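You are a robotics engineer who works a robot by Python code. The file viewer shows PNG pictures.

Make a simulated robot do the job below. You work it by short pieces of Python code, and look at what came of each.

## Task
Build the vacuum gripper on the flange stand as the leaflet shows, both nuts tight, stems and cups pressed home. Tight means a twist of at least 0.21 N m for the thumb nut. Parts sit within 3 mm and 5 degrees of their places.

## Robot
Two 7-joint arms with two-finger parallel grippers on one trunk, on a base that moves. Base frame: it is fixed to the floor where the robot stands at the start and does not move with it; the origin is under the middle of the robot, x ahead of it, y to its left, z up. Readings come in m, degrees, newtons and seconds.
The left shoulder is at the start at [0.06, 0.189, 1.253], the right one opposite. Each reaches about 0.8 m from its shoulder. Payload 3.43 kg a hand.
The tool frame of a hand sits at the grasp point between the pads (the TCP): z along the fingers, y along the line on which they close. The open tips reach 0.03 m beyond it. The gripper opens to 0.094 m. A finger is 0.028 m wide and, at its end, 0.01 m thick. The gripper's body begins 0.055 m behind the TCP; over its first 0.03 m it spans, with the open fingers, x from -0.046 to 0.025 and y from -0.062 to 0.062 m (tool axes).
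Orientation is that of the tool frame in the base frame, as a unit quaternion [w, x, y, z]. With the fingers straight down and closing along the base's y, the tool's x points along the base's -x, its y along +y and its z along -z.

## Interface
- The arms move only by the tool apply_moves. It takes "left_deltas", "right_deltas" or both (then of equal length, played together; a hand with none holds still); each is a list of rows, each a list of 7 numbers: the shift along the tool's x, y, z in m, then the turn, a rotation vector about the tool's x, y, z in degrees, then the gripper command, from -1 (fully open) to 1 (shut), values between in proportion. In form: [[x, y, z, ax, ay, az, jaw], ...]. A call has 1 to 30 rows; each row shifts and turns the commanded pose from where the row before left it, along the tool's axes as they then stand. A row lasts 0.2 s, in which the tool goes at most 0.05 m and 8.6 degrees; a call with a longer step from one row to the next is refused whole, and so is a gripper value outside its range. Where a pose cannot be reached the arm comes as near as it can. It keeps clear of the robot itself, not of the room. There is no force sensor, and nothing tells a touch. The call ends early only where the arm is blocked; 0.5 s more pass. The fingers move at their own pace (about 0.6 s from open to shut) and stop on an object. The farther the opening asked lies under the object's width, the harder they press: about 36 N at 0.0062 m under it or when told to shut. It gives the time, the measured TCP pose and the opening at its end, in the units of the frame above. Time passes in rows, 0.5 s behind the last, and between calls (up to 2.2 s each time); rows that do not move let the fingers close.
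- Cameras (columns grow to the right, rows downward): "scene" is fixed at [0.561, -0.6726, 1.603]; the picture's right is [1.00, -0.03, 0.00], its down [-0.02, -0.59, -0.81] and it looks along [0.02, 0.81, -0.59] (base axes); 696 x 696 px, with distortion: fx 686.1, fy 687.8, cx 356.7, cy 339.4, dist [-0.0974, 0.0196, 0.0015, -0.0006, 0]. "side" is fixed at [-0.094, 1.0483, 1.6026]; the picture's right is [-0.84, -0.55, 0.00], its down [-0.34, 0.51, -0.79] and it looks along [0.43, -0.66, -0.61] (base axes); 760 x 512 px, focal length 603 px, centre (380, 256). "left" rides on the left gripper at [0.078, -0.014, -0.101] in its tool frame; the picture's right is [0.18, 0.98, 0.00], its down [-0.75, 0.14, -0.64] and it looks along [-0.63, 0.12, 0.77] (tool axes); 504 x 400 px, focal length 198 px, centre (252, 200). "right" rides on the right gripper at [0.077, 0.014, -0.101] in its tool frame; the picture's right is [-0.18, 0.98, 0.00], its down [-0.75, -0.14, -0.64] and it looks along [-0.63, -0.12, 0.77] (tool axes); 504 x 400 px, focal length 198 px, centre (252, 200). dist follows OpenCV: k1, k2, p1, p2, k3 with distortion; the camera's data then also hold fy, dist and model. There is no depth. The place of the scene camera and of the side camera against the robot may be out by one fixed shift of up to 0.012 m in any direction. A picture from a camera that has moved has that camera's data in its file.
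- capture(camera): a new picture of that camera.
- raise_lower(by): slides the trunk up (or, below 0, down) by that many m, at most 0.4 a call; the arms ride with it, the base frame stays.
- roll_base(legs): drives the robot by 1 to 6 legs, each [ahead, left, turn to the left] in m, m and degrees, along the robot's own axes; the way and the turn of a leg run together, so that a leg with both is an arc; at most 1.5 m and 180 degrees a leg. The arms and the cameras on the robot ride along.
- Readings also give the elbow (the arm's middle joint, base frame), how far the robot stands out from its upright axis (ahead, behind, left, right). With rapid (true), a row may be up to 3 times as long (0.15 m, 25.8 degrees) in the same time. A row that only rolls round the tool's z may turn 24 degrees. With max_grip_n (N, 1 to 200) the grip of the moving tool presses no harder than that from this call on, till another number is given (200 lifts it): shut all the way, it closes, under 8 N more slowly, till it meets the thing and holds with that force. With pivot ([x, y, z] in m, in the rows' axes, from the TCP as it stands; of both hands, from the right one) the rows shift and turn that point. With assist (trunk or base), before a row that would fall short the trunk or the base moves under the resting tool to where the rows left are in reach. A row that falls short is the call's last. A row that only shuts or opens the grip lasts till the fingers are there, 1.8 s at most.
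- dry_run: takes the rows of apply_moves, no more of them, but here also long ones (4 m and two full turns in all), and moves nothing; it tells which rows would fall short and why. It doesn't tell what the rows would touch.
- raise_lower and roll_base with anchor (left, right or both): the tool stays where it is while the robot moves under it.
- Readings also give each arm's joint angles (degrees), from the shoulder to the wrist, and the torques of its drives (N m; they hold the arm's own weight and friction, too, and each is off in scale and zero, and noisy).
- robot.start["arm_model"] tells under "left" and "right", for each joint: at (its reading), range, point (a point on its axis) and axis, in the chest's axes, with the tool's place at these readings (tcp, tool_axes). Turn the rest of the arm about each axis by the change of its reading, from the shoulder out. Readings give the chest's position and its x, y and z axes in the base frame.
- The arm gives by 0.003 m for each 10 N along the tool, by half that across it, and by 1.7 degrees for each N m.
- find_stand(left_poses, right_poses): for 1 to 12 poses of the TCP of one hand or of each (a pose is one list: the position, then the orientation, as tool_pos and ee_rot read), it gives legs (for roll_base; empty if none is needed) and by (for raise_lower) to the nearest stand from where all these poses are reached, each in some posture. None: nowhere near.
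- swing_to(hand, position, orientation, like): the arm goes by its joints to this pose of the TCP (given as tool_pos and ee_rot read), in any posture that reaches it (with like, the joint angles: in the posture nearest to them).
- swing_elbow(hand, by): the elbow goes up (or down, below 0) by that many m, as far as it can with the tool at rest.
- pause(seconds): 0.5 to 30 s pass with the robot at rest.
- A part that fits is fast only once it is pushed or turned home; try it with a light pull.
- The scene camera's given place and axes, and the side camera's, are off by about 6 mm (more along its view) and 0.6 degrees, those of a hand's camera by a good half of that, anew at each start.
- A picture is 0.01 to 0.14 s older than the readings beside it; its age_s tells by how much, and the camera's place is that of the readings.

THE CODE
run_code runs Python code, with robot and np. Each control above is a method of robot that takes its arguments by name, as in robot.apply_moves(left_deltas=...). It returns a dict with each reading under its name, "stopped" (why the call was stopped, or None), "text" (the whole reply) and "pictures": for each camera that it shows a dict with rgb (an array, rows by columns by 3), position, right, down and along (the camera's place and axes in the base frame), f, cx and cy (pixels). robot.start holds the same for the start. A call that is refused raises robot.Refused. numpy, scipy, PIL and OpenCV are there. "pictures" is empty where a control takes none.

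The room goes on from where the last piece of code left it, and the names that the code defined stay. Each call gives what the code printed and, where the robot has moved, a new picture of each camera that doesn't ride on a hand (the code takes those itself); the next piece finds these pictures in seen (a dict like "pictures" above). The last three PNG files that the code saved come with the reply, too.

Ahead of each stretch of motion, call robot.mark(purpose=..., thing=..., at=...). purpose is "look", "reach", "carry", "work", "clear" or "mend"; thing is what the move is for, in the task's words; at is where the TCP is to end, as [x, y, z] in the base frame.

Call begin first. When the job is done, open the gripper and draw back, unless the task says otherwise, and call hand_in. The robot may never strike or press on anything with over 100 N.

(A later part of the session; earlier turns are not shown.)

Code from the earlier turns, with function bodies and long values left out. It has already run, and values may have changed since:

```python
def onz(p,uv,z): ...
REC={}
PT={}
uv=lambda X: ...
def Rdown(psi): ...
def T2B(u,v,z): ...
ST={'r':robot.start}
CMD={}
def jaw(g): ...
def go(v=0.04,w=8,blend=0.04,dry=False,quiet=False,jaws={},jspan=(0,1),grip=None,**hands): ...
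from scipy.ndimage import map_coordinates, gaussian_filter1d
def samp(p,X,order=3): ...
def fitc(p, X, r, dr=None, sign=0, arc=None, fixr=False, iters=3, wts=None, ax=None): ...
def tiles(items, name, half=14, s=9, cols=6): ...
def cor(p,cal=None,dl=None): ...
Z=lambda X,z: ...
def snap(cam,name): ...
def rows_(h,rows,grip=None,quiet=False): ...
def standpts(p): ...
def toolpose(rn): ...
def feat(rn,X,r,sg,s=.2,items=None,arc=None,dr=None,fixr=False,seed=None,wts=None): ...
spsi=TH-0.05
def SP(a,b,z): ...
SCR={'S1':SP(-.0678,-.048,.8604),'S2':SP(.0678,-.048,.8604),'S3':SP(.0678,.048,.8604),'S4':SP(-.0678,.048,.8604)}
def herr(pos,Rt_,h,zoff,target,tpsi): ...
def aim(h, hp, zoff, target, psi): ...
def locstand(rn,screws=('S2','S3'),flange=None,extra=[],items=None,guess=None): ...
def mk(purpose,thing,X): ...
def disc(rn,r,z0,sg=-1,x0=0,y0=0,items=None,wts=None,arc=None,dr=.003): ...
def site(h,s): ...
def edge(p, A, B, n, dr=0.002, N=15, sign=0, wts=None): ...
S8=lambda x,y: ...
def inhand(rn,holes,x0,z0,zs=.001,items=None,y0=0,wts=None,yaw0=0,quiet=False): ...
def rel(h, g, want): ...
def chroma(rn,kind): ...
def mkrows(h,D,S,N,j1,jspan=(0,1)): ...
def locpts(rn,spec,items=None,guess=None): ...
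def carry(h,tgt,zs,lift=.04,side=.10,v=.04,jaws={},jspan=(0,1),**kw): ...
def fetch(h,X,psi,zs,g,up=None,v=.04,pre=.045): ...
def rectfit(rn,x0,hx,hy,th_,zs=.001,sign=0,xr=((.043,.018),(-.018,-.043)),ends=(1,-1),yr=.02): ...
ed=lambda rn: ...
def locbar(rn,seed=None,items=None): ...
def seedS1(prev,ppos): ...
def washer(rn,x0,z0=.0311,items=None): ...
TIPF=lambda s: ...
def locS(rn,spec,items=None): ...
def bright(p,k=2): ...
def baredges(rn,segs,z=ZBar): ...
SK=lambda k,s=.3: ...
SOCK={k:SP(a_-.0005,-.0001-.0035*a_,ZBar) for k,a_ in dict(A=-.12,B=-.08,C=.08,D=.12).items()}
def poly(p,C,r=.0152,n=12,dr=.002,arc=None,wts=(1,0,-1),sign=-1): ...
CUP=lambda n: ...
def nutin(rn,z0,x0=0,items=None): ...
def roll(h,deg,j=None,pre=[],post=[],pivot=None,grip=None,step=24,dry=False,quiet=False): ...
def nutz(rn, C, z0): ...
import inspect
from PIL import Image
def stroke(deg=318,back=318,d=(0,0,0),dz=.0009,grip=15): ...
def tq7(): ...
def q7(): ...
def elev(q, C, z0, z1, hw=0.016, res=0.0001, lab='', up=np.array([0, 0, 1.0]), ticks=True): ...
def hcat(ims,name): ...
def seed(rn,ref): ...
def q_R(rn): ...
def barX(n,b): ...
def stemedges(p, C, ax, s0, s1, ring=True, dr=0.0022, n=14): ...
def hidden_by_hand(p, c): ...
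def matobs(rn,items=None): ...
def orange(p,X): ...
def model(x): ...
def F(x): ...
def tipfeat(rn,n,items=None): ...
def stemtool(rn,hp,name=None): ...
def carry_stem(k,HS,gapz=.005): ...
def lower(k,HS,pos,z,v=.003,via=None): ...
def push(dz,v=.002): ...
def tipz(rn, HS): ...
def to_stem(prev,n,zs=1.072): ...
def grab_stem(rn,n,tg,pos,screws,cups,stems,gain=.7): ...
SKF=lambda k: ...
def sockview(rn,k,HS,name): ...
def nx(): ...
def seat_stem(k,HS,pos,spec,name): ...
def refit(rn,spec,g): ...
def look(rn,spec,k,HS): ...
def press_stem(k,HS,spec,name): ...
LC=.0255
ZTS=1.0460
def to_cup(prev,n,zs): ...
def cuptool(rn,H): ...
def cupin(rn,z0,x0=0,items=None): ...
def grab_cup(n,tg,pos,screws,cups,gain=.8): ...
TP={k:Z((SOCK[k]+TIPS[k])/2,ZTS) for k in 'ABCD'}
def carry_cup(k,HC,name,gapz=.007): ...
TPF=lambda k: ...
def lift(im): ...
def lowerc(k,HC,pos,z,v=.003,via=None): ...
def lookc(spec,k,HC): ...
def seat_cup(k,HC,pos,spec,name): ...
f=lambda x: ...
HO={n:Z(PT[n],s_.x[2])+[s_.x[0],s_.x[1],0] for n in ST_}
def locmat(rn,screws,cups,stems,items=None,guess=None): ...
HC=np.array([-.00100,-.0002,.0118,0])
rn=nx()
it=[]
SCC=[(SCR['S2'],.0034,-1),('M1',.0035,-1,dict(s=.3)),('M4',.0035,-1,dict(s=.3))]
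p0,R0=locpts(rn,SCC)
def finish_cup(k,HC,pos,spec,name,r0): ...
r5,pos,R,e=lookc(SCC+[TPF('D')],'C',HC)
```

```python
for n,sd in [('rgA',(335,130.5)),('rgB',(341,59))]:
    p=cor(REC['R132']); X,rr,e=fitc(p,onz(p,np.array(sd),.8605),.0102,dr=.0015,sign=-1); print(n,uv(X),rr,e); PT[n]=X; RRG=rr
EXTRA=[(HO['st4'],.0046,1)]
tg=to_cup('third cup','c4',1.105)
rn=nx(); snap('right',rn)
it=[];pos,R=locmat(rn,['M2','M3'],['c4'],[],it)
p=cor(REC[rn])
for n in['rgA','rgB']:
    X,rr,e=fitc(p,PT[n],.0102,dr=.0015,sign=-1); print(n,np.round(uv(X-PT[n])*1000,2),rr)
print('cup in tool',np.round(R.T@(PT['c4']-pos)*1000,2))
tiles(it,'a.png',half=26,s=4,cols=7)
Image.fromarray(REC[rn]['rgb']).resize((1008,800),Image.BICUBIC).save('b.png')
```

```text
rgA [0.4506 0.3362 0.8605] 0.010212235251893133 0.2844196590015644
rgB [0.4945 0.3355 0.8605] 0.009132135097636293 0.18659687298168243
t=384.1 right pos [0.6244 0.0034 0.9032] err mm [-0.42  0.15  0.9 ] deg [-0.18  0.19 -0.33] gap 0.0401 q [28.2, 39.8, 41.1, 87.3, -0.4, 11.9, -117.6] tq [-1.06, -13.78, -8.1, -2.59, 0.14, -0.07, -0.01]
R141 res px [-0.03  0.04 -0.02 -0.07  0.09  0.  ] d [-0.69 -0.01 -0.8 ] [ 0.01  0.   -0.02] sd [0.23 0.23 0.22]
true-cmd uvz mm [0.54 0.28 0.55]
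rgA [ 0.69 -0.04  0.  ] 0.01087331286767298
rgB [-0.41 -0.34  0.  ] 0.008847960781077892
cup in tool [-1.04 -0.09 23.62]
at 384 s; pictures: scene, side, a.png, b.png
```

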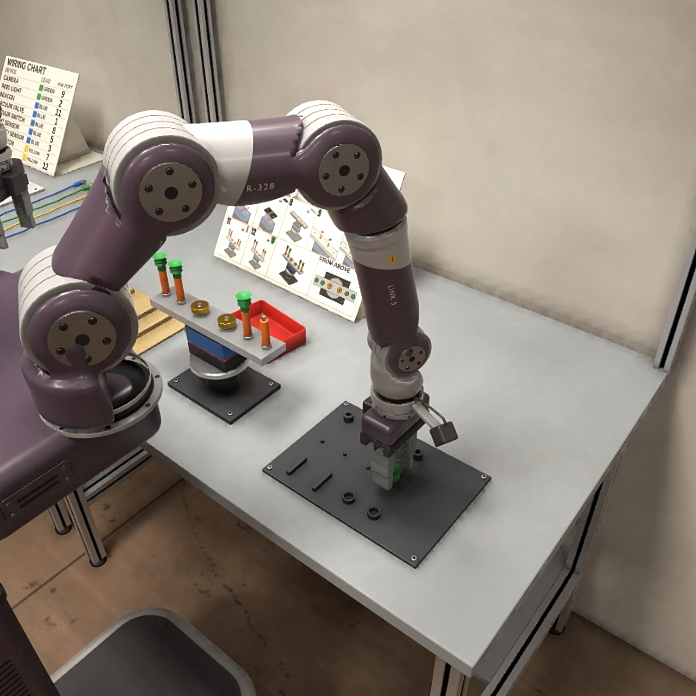

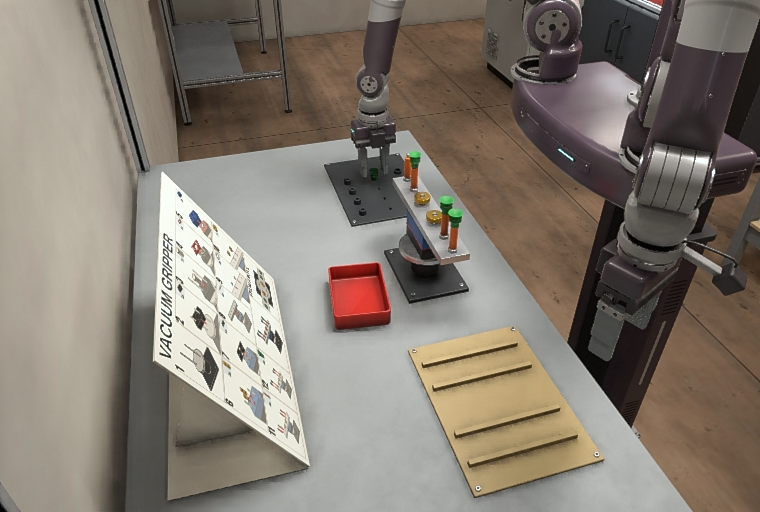

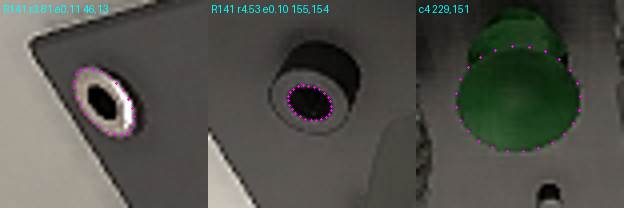

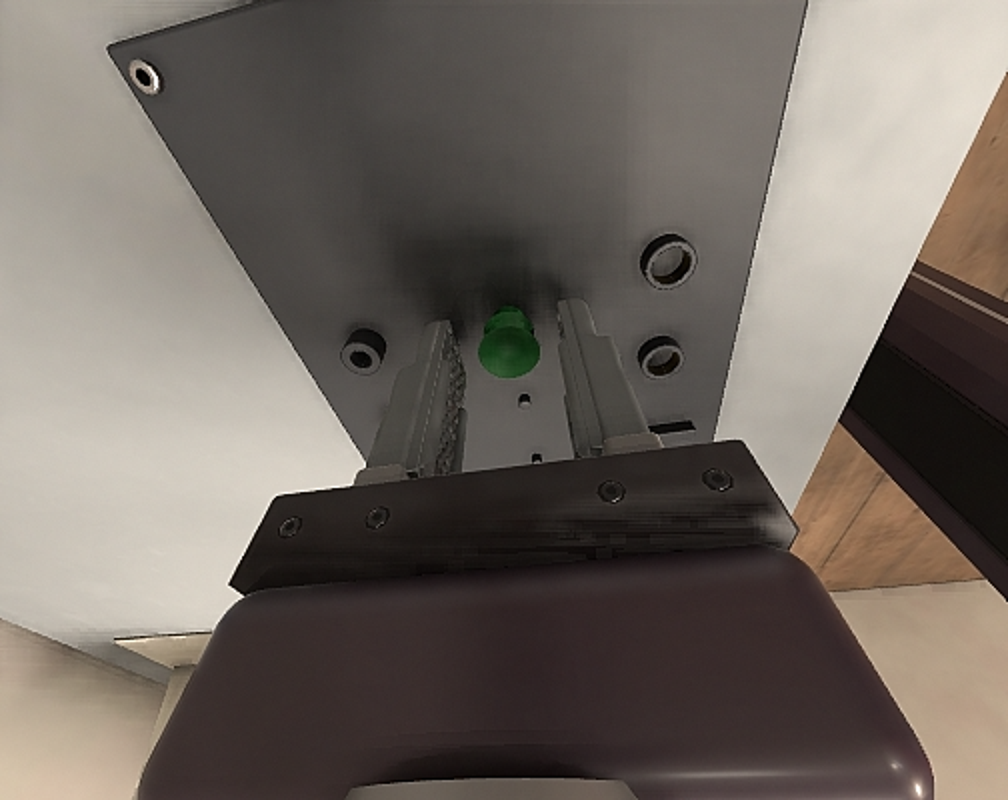

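```python
H=grab_cup('c4',tg,pos,['M3'],['c4'],gain=.5); print(H)
assert H is not None and abs(H[0]+.001)<.001 and .0215<ST['r']['right_finger_gap']<.0235
import shutil; shutil.copy('a.png','d.png')
HC=np.array([H[0],-.0002,H[2],0])
TP['D']=Z(SOCK['D'],ZTS)
carry_cup('D',HC,'fourth cup')
rn=nx(); snap('right',rn); it=[]
SCD=[(SCR['S2'],.0034,-1),('M1',.0035,-1),('M4',.0035,-1)]
p0,R0=locpts(rn,SCD); pos,R=locpts(rn,SCD,it,guess=(p0,R0))
e,dy=herr(pos,R,HC,LC,TP['D'],spsi)
tiles(it,'a.png',half=20,s=5)
Image.fromarray(REC[rn]['rgb']).resize((1008,800),Image.BICUBIC).save('b.png')
hcat([cuptool('R135',np.array([-.001,-.0002,.0118,0])),cuptool(rn,HC),lift(elev(cor(REC['R116']),TP['A'],.965,1.075,lab='A')),lift(elev(cor(REC[rn]),TP['D'],.965,1.075,lab='D'))],'c.png')
```

```text
R142 res px [ 0.04 -0.03 -0.08 -0.04 -0.    0.11] d [-1.87 -1.25 -0.3 ] [-0.   -0.01  0.03] sd [0.21 0.21 0.2 ]
true-cmd uvz mm [-0.12  0.06 -0.48]
cup in tool [-0.39 -0.27 11.32  0.  ]
t=387.0 right pos [0.6243 0.0033 0.8907] err mm [-0.52  0.05  0.4 ] deg [-0.04 -0.11 -0.33] gap 0.0225 q [28.2, 41.9, 41.4, 86.1, -0.5, 10.3, -117.4] tq [-1.14, -13.75, -7.93, -2.47, 0.08, -0.07, -0.02]
R142 rim in tool [-0.95 -0.48 11.32] 0.09
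R143 rim in tool [-1.2  -0.41 11.32] 0.12
[-0.0006 -0.0002  0.0113  0.    ]
t=390.0 right pos [0.4356 0.1568 1.0895] err mm [-4.23  1.57 -0.32] deg [-0.04 -0.11 -0.44] gap 0.0225 q [-13.8, 7.3, 32.9, 108.9, -0.5, 30.7, -75.5] tq [-0.95, -9.73, -8.54, -4.24, 0.12, 0.06, -0.01]
R144 res px [-0.08  0.01 -0.01 -0.13  0.05  0.11] d [-2.02 -1.85 -0.67] [ 0.01  0.01 -0.03] sd [0.46 0.49 0.48]
true-cmd uvz mm [-1.77 -0.37 -1.09]
R144 res px [-0.08  0.01 -0.01 -0.13  0.05  0.11] d [-2.02 -1.85 -0.67] [ 0.01  0.01 -0.03] sd [0.46 0.49 0.48]
true-cmd uvz mm [-1.77 -0.37 -1.09]
part off: u,v,z mm [-1.61 -0.3   5.91] yaw -0.34 tilt (u,v) deg [0.25 0.1 ]
at 390 s; pictures: scene, side, a.png, b.png, c.png
```

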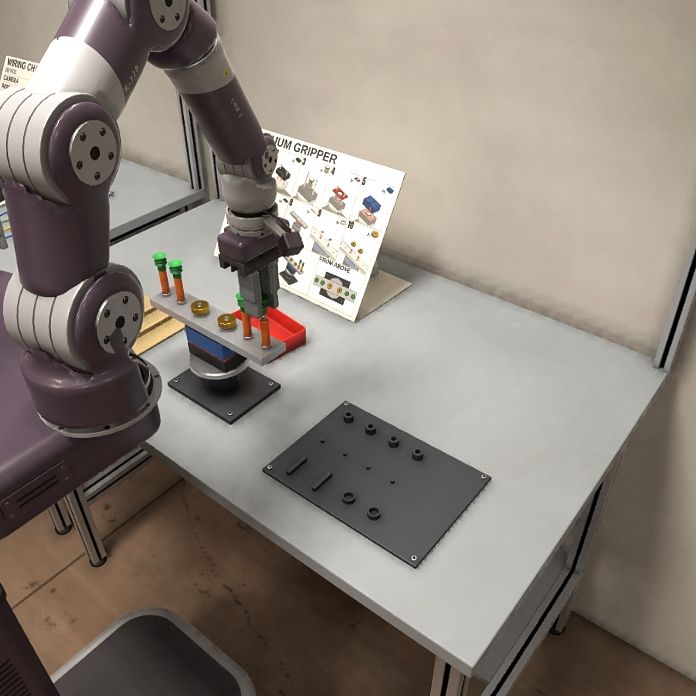

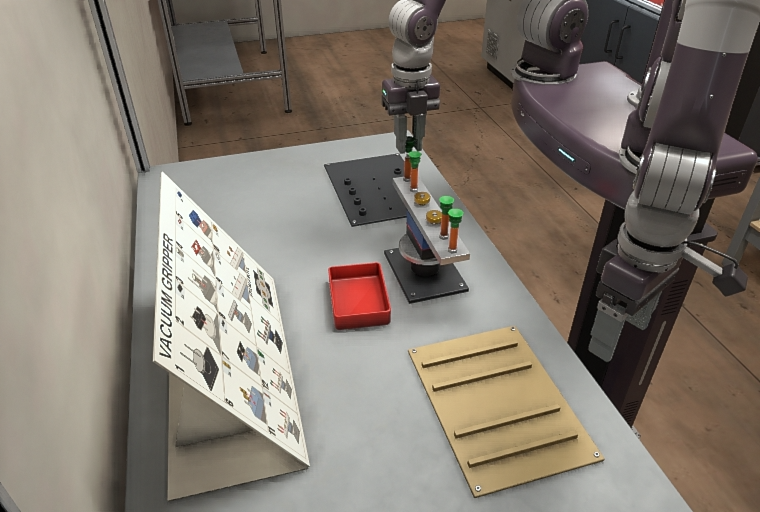

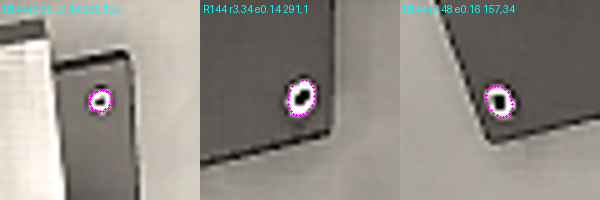

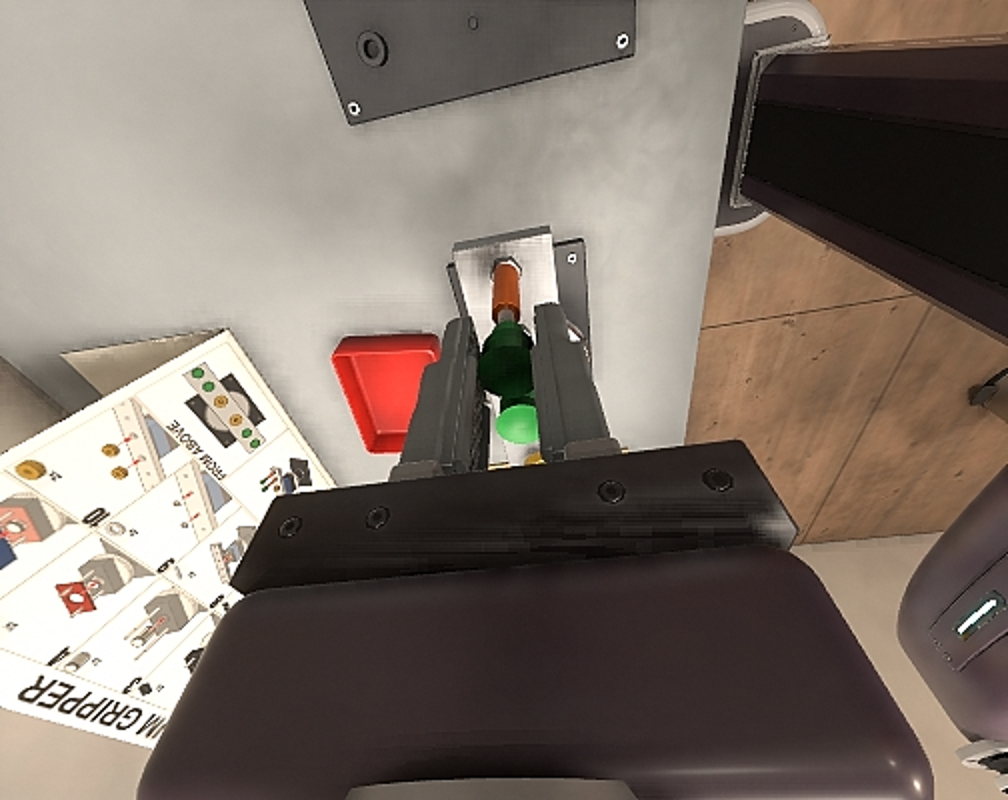

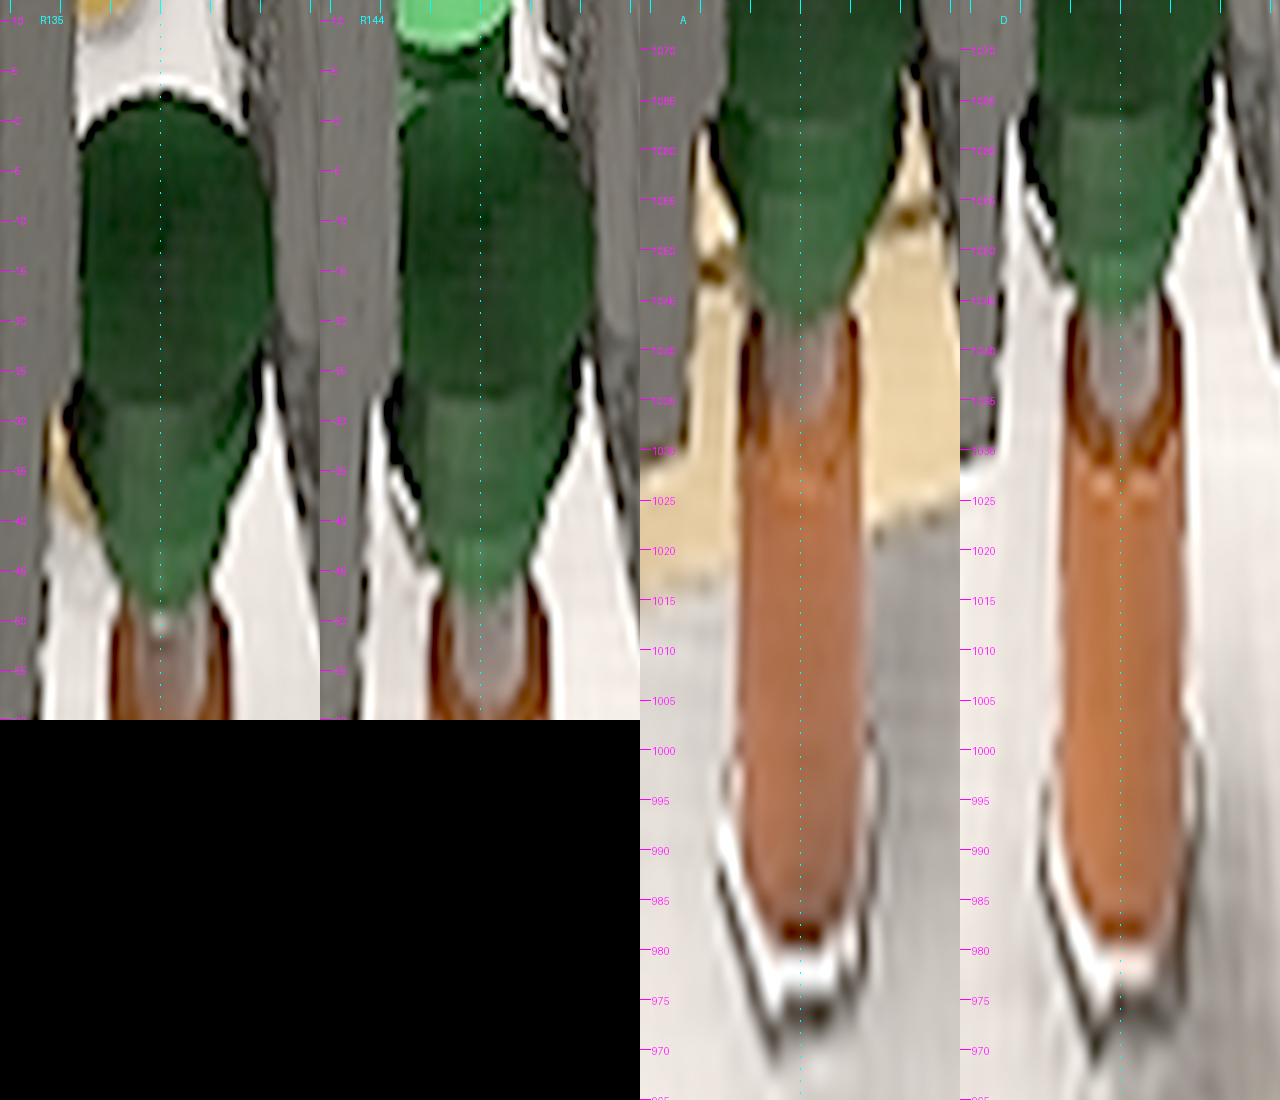

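```python
TP['D']=Z(SOCK['D'],ZTS)+T2B(0,-.00025,0)-T2B(0,0,0)
src=inspect.getsource(finish_cup).replace('over+.0017','over+.0027'); exec(src)
seat_cup('D',HC,pos,SCD,'fourth cup')
```

```text
t=391.3 right pos [0.4372 0.1555 1.0856] err mm [-2.47  0.47  0.98] deg [-0.04 -0.11 -0.33] gap 0.0225 q [-13.3, 7.6, 33.3, 109.0, -0.5, 30.0, -75.9] tq [-0.71, -9.63, -8.67, -4.11, 0.05, 0.02, 0.03]
R145 res px [ 0.    0.03 -0.04 -0.07  0.03  0.03] d [-1.38 -1.11 -0.53] [ 0.01  0.   -0.02] sd [0.45 0.48 0.47]
true-cmd uvz mm [ 0.07 -0.73  0.41]
part off: u,v,z mm [ 0.3  -0.66  2.2 ] yaw -0.23 tilt (u,v) deg [0.37 0.1 ]
t=392.8 right pos [0.4386 0.1554 1.0803] err mm [-1.07  0.37  0.48] deg [ 0.03 -0.25 -0.33] gap 0.0225 q [-13.3, 8.2, 33.7, 108.8, -0.4, 29.1, -75.9] tq [-0.38, -9.59, -7.73, -3.29, 0.12, 0.25, -0.08]
R146 res px [-0.05  0.05 -0.03 -0.15  0.06  0.09] d [-1.12 -1.53 -1.08] [ 0.01  0.02 -0.03] sd [0.45 0.48 0.47]
true-cmd uvz mm [ 0.24 -0.11  0.73]
part off: u,v,z mm [ 0.41  0.03 -2.27] yaw -0.35 tilt (u,v) deg [0.27 0.21]
t=394.1 right pos [0.4379 0.1548 1.076 ] err mm [-1.77 -0.23  5.98] deg [ 0.03 -0.25 -0.33] gap 0.0225 q [-13.2, 9.1, 34.1, 108.3, -0.4, 28.4, -76.1] tq [-0.26, -4.38, -3.77, -1.97, -0.06, -0.26, -0.01]
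R147 res px [-0.09  0.06 -0.01 -0.06  0.06 -0.01] d [-1.25 -1.91 -0.43] [ 0.01 -0.01  0.  ] sd [0.44 0.47 0.46]
true-cmd uvz mm [0.14 0.13 5.85]
part off: u,v,z mm [ 0.29  0.29 -6.95] yaw -0.3 tilt (u,v) deg [0.23 0.25]
over 0.005391752577319588 0.005851487858590465
t=394.9 right pos [0.438  0.1548 1.076 ] err mm [-1.67 -0.23 -2.11] deg [-0.04 -0.11 -0.33] gap 0.0225 q [-13.3, 8.7, 34.1, 108.6, -0.3, 28.4, -76.1] tq [0.48, -11.03, -10.13, -4.63, -0.29, 0.39, 0.0]
R148 res px [-0.06  0.14 -0.07 -0.11  0.11 -0.02] d [-1.37 -2.01 -0.5 ] [ 0.01  0.   -0.  ] sd [0.44 0.48 0.47]
true-cmd uvz mm [ 0.35  0.36 -2.26]
part off: u,v,z mm [ 0.49  0.46 -6.97] yaw -0.27 tilt (u,v) deg [0.21 0.15]
moved by the pull mm -0.02 j2 torque free -9.63 -9.59 pressing -4.38 pulling -11.03
at 395 s; pictures: scene, side, a.png
```

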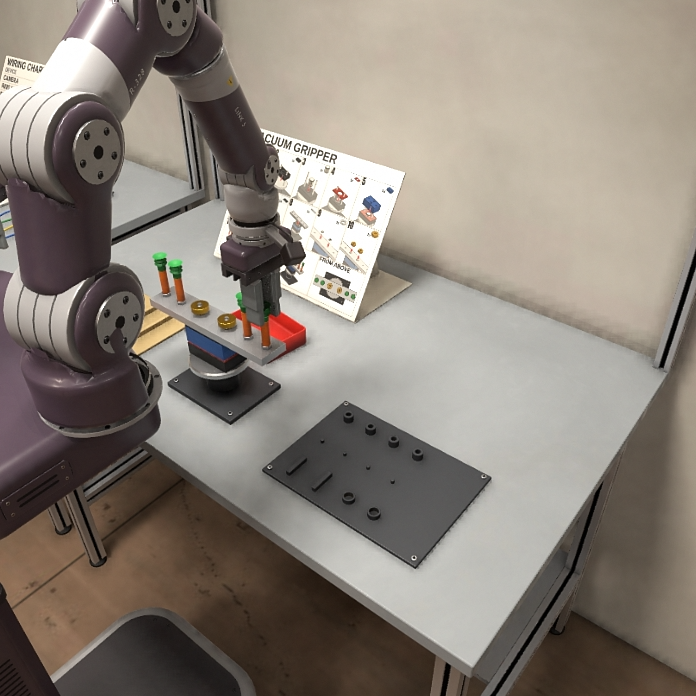

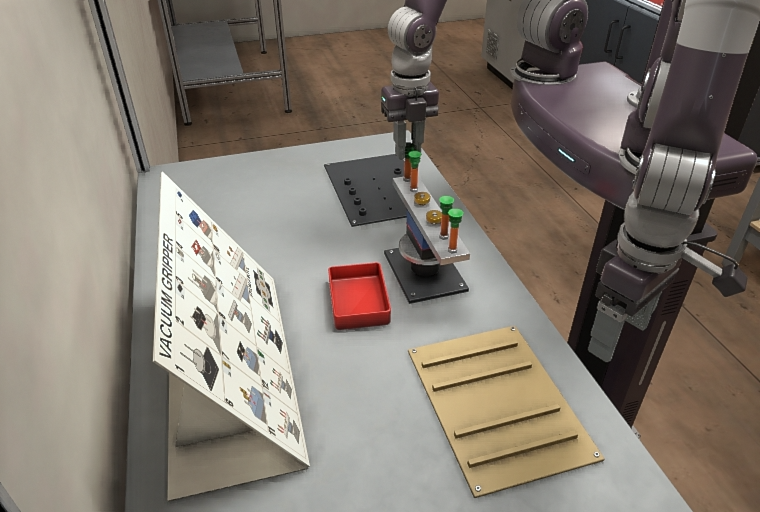

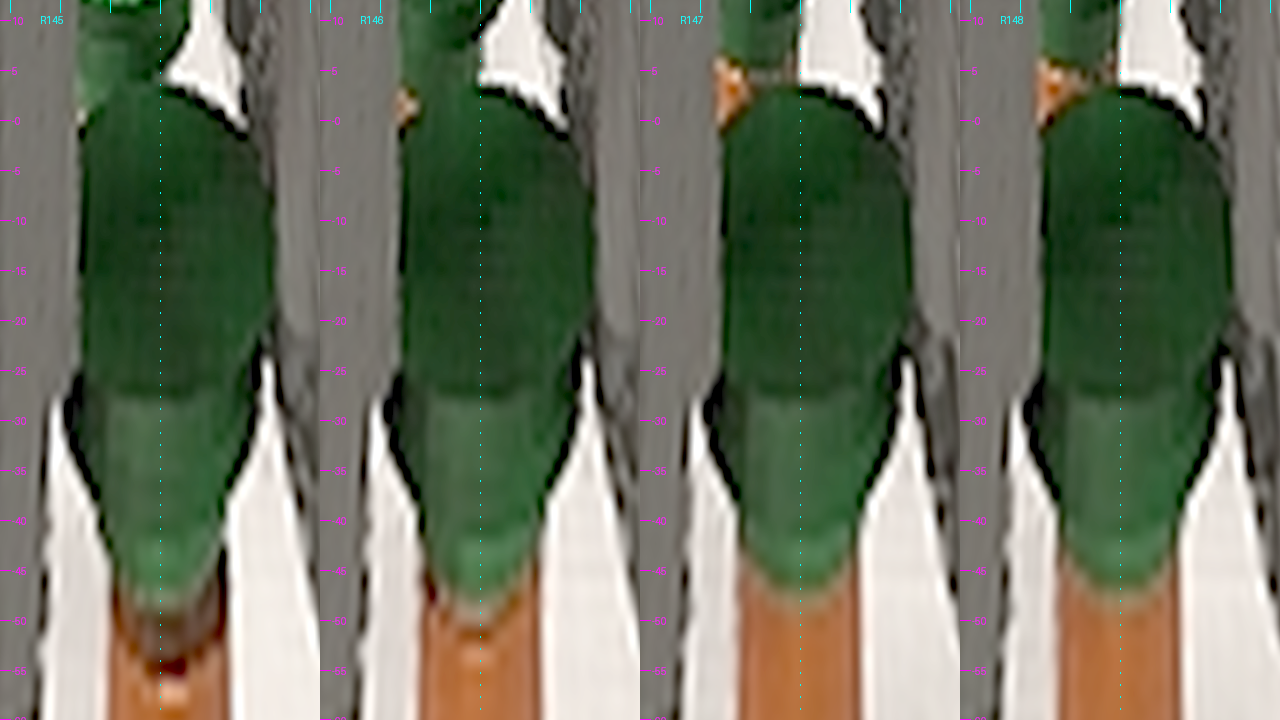

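```python
p,R=CMD['right']; END=T2B(.44,.32,1.14)
mk('clear','fourth cup',END)
rows_('right',[[0,0,0,0,0,0,jaw(.045)]],quiet=True)
go(right=[(Z(p,1.14),R),(END,R)],v=.04,blend=.025,jaws={'right':-1},jspan=(.4,1),grip=200)
snap('scene','S30'); snap('side','D30')
hcat([elev(cor(REC['S30']),SOCK[k],.975,1.08,lab=k) for k in 'ABCD'],'a.png')
a=Image.fromarray(REC['S30']['rgb']).crop((135,240,315,430)).resize((810,855),Image.LANCZOS);b_=Image.fromarray(REC['D30']['rgb']).crop((370,135,490,310)).resize((586,855),Image.LANCZOS);hcat([a,b_],'b.png')
hcat([elev(cor(REC['D30']),SOCK[k],.975,1.08,lab=k) for k in 'ABCD'],'c.png')
```

```text
t=397.8 right pos [ 0.5413 -0.0335  1.1412] err mm [-1.76 -0.61  1.2 ] deg [ 0.07 -0.15 -0.33] gap 0.0931 q [28.8, -7.1, 30.1, 120.7, -0.1, 36.2, -118.4] tq [-1.19, -6.64, -7.34, -4.48, 0.11, -0.09, -0.02]
at 398 s; pictures: scene, side, a.png, b.png, c.png
```

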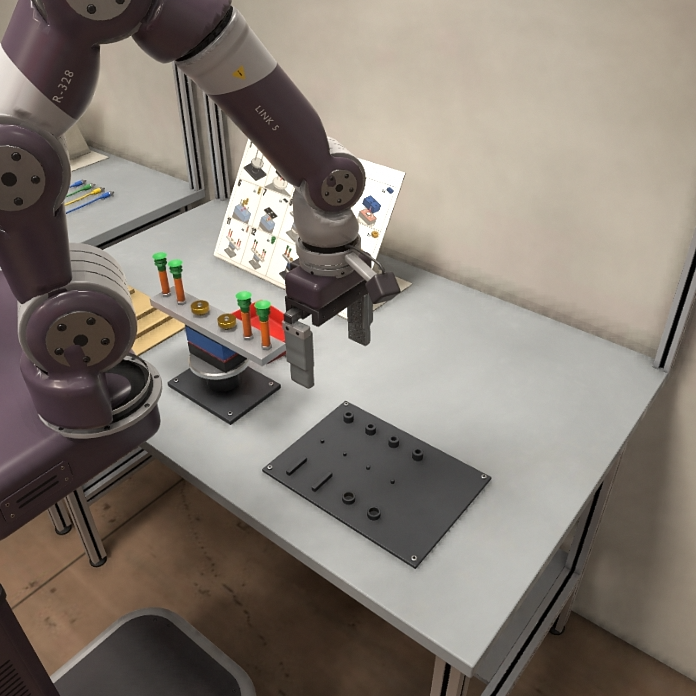

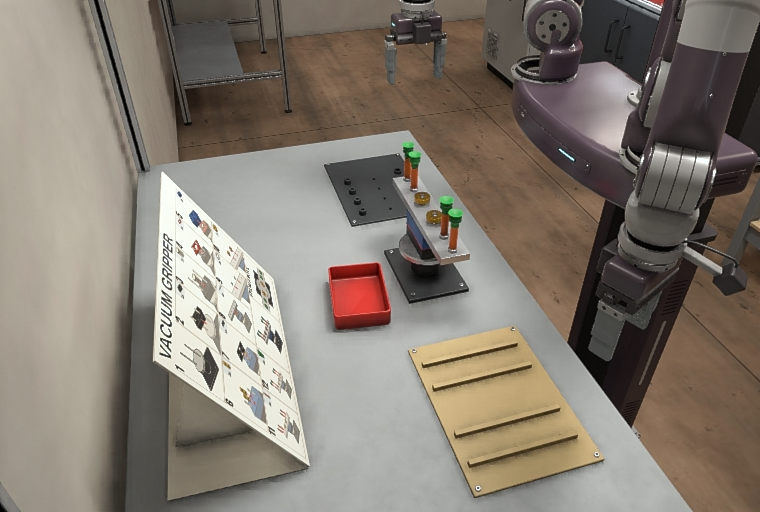

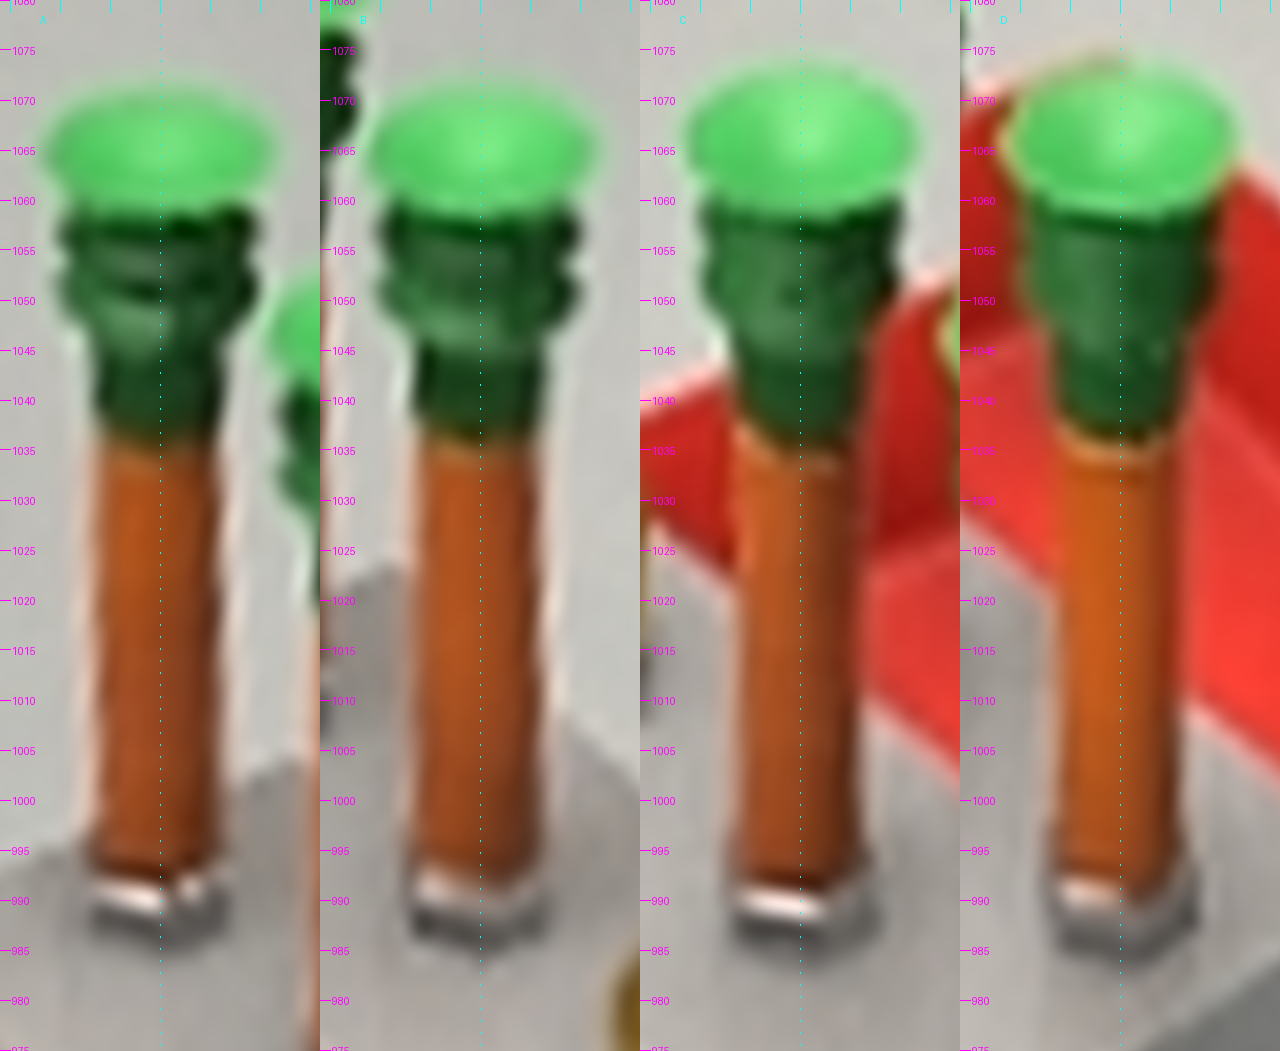

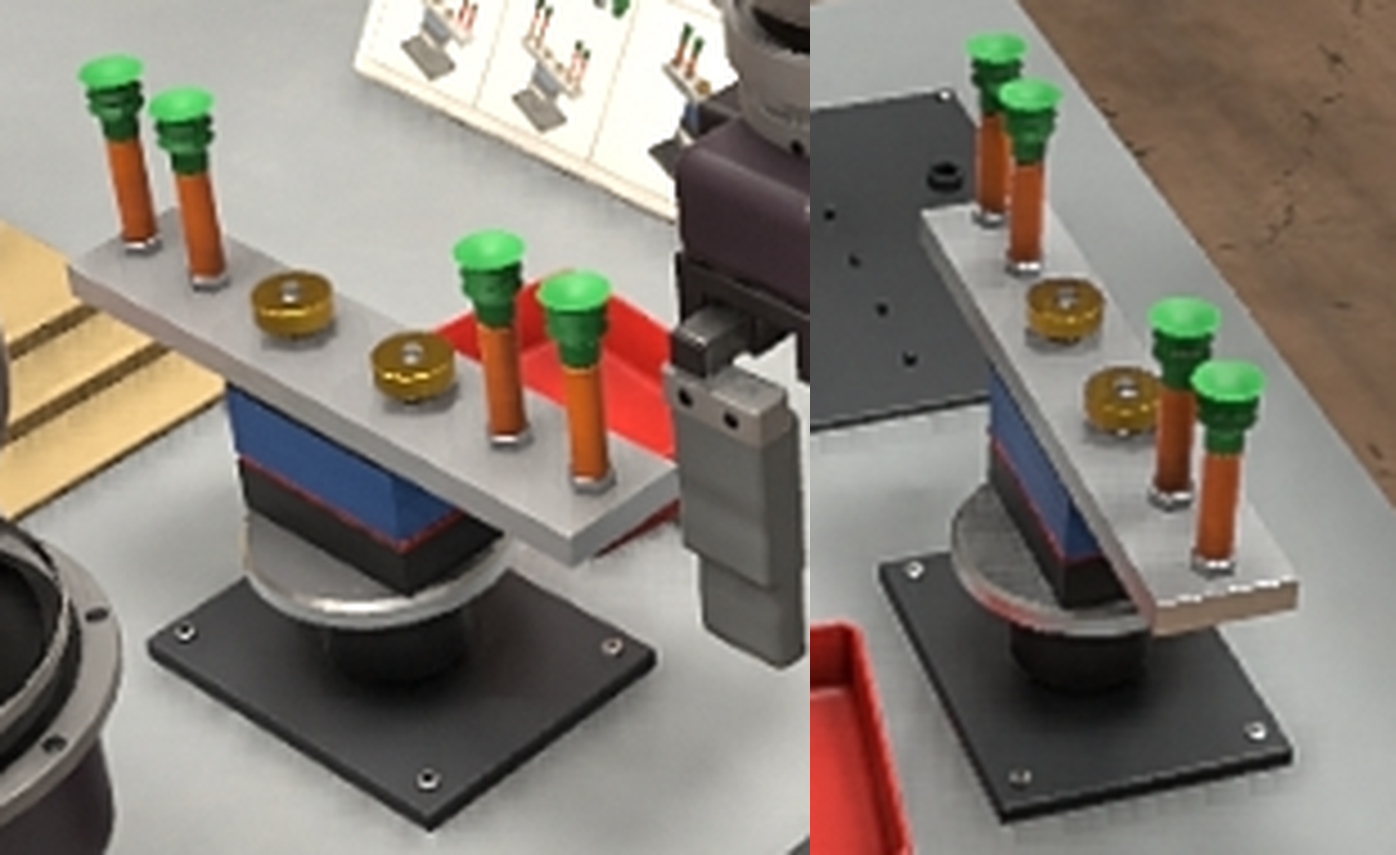

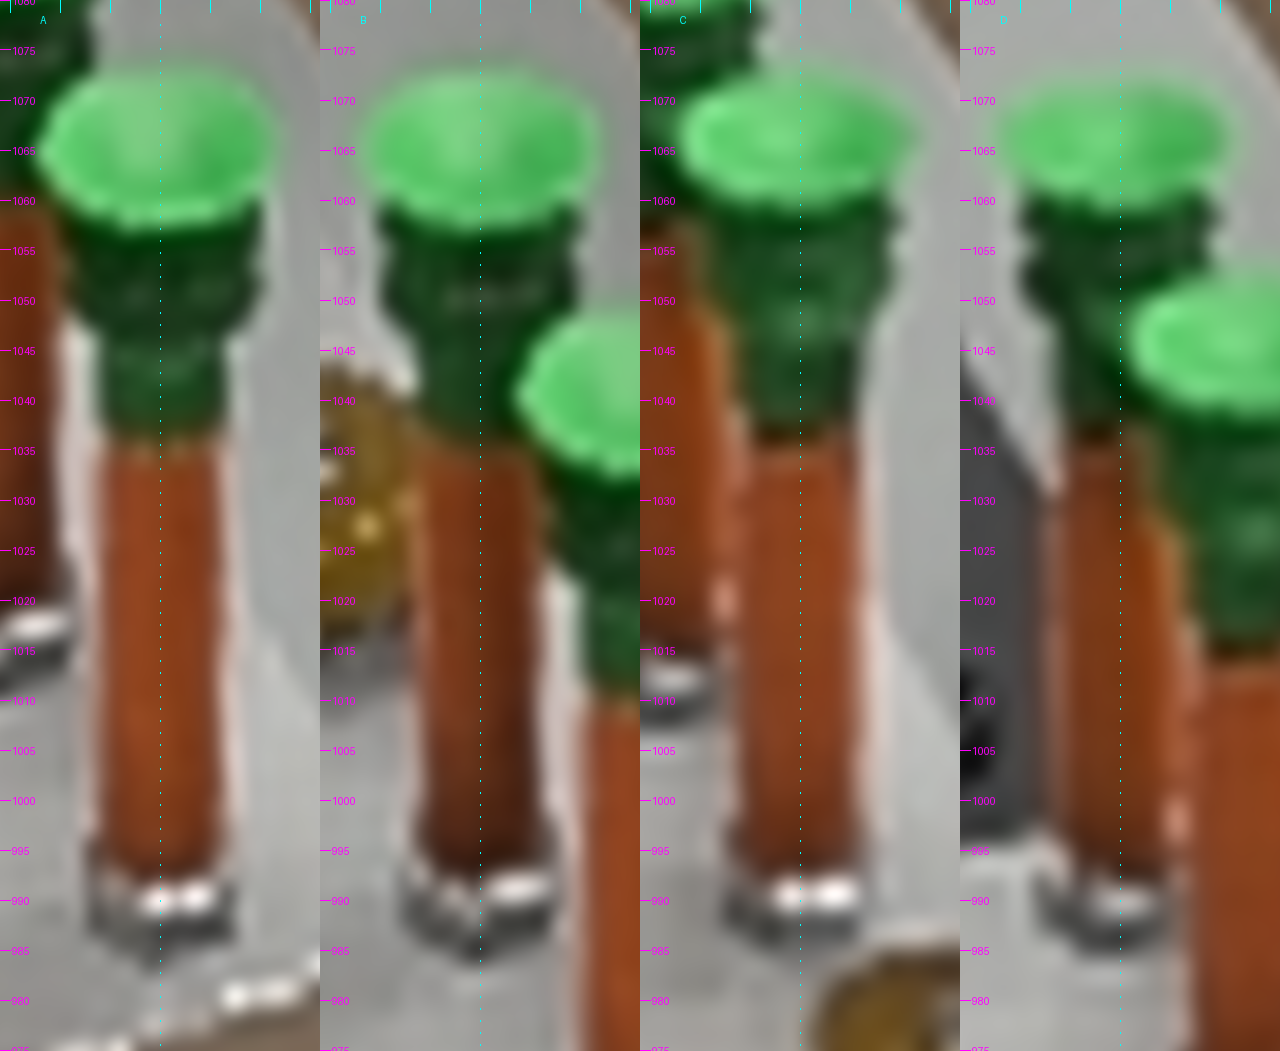

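```python
def avg(cam,name,n=12):
    q=snap(cam,name); a=np.mean([robot.capture(camera=cam)['pictures'][cam]['rgb'].astype(float) for i in range(n)],0); REC[name]['rgb']=np.clip(a+.5,0,255).astype(np.uint8)
avg('scene','S31'); avg('side','D31')
def rimz(rn,k):
    p=cor(REC[rn]); C=Z(SOCK[k],1.0652); d=C-p['position']; az=np.degrees(np.arctan2(d[1],d[0])); out=[]
    # near edge of the bright mouth against the dark bellows, and the far edge
    e=np.array([d[0],d[1],0])/np.linalg.norm(d[:2]); e2=np.array([-e[1],e[0],0])
    for sgn in(-1,1):
        zs=np.linspace(-.004,.004,161); a=np.radians(np.linspace(-35,35,15))
        X=C+.0118*(sgn*np.cos(a)[:,None]*e+np.sin(a)[:,None]*e2)
        I=samp(p,X[None]+zs[:,None,None]*np.array([0,0,1.])).mean(1); g=I[:,1] if sgn<0 else I[:,1]-I[:,0]
        G=gaussian_filter1d(g,4,order=1)*(-sgn); out.append(1065.2+zs[G.argmax()]*1000)
    return np.round(out,2)
for k in 'ABCD': print(k,rimz('S31',k),rimz('D31',k))
ims=[]
for rn,k in [('R130','A'),('R128','A'),('R148','C'),('R146','C')]:
    ims.append(lift(elev(cor(REC[rn]),SOCK[k],1.015,1.075,lab=rn+k,hw=.014,res=.00008)))
hcat(ims,'a.png')
ims=[]
for rn in ['R122','R131','R140','R148']:
    im=Image.fromarray(REC[rn]['rgb']).crop((240,150,270,225)).resize((330,825),Image.BICUBIC); ims.append(lift(im))
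hcat(ims,'b.png')
```

```text
A [1064.55 1064.75] [1065.1  1065.55]
B [1064.65 1064.95] [1064.7  1065.45]
C [1065.65 1066.05] [1066.  1066.5]
D [1066.05 1065.4 ] [1065.6  1065.65]
at 398 s; pictures: a.png, b.png
```

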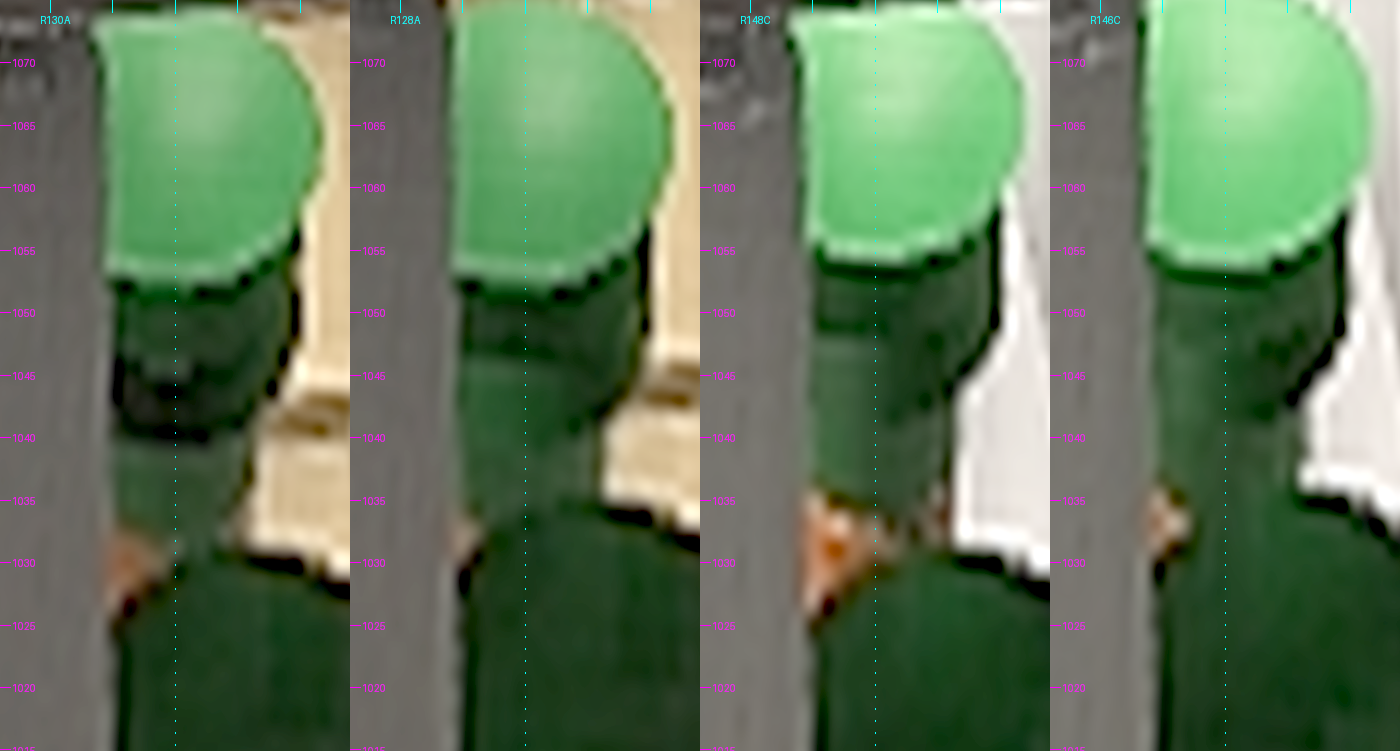

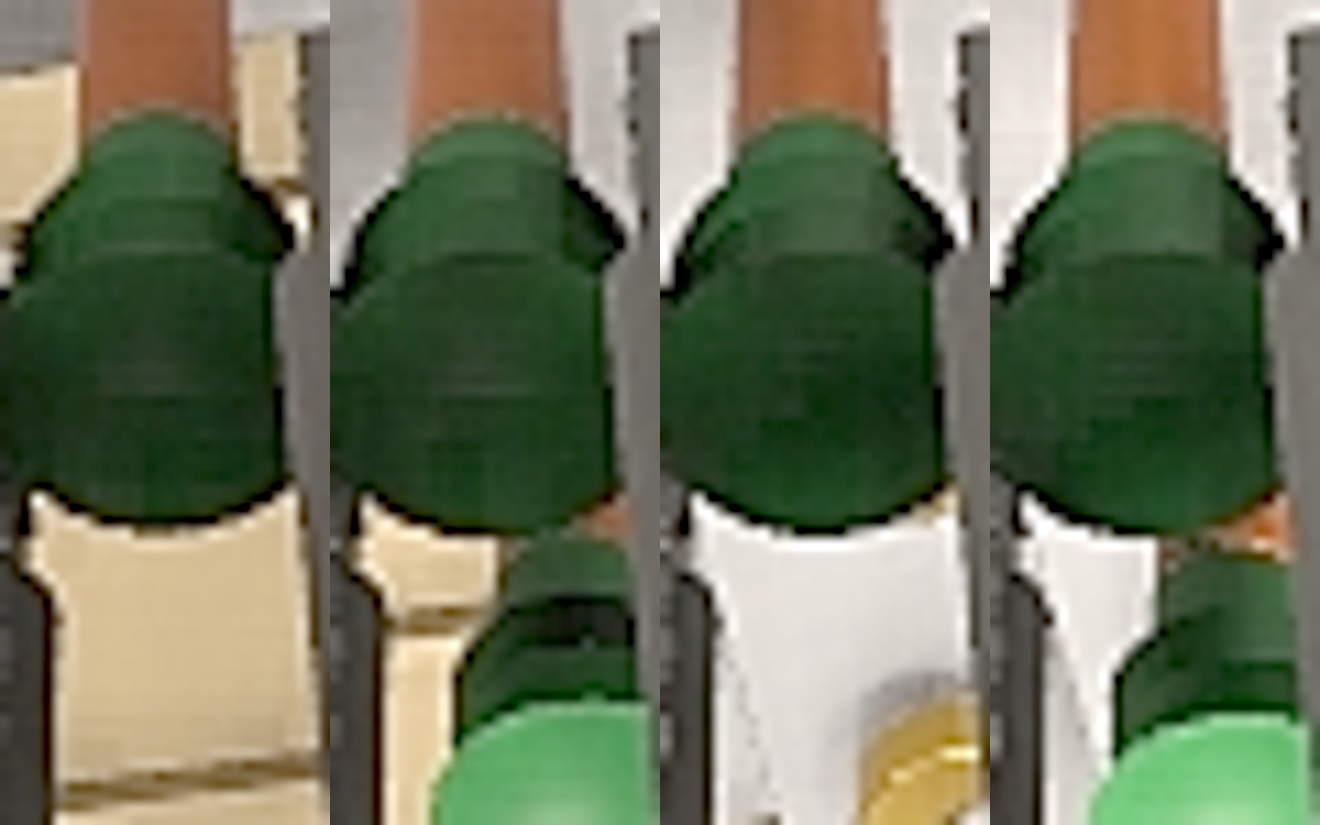

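```python
p,R=CMD['right']; R=Rdown(spsi)
tC=aim('right',np.array([-.001,-.0002,.0322,0]),0,Z(TP['C'],1.0657),spsi)[0]
mk('work','third cup',tC)
go(right=[(Z(tC,1.135)+(p-tC)*[.1,.1,0],R),(Z(tC,1.118),R),(tC+[0,0,.005],R)],v=.04,blend=.012,jaws={'right':jaw(.002)},jspan=(0,.6))
rn=nx(); snap('right',rn)
CD=(Z(TP['D'],1.0655),.012,-1,dict(wts=(-1,1,0),dr=.003,s=.3,fixr=True,arc=[(spsi+85,spsi+275)]))
it=[];p0,R0=locpts(rn,SCC); pos,R=locpts(rn,SCC+[CD],it,guess=(p0,R0))
print('off',np.round(uv(pos-tC)*1000,2)); T0=ST['r']['right_joint torques']
Image.fromarray(REC[rn]['rgb']).resize((1008,800),Image.BICUBIC).save('b.png')
```

```text
t=400.0 right pos [0.4087 0.1813 1.1043] err mm [-0.8   0.87  1.4 ] deg [ 0.03 -0.25 -0.33] gap 0.0011 q [-20.0, 7.9, 30.6, 107.1, -0.4, 34.2, -69.3] tq [-0.49, -10.16, -8.53, -4.24, 0.22, -0.06, -0.06]
R149 res px [-0.02  0.02 -0.01 -0.06] d [-1.81 -0.9  -1.3 ] [ 0.01 -0.02  0.  ] sd [0.51 0.61 0.71]
true-cmd uvz mm [0.56 0.71 0.42]
R149 res px [-0.23  0.04 -0.25 -0.03  0.36 -0.04] d [-0.79 -0.95 -1.29] [ 0.01 -0.11 -0.06] sd [0.35 0.37 0.76]
true-cmd uvz mm [ 0.43 -0.09  0.38]
off [ 0.43 -0.09  5.38]
at 400 s; pictures: scene, side, b.png
```

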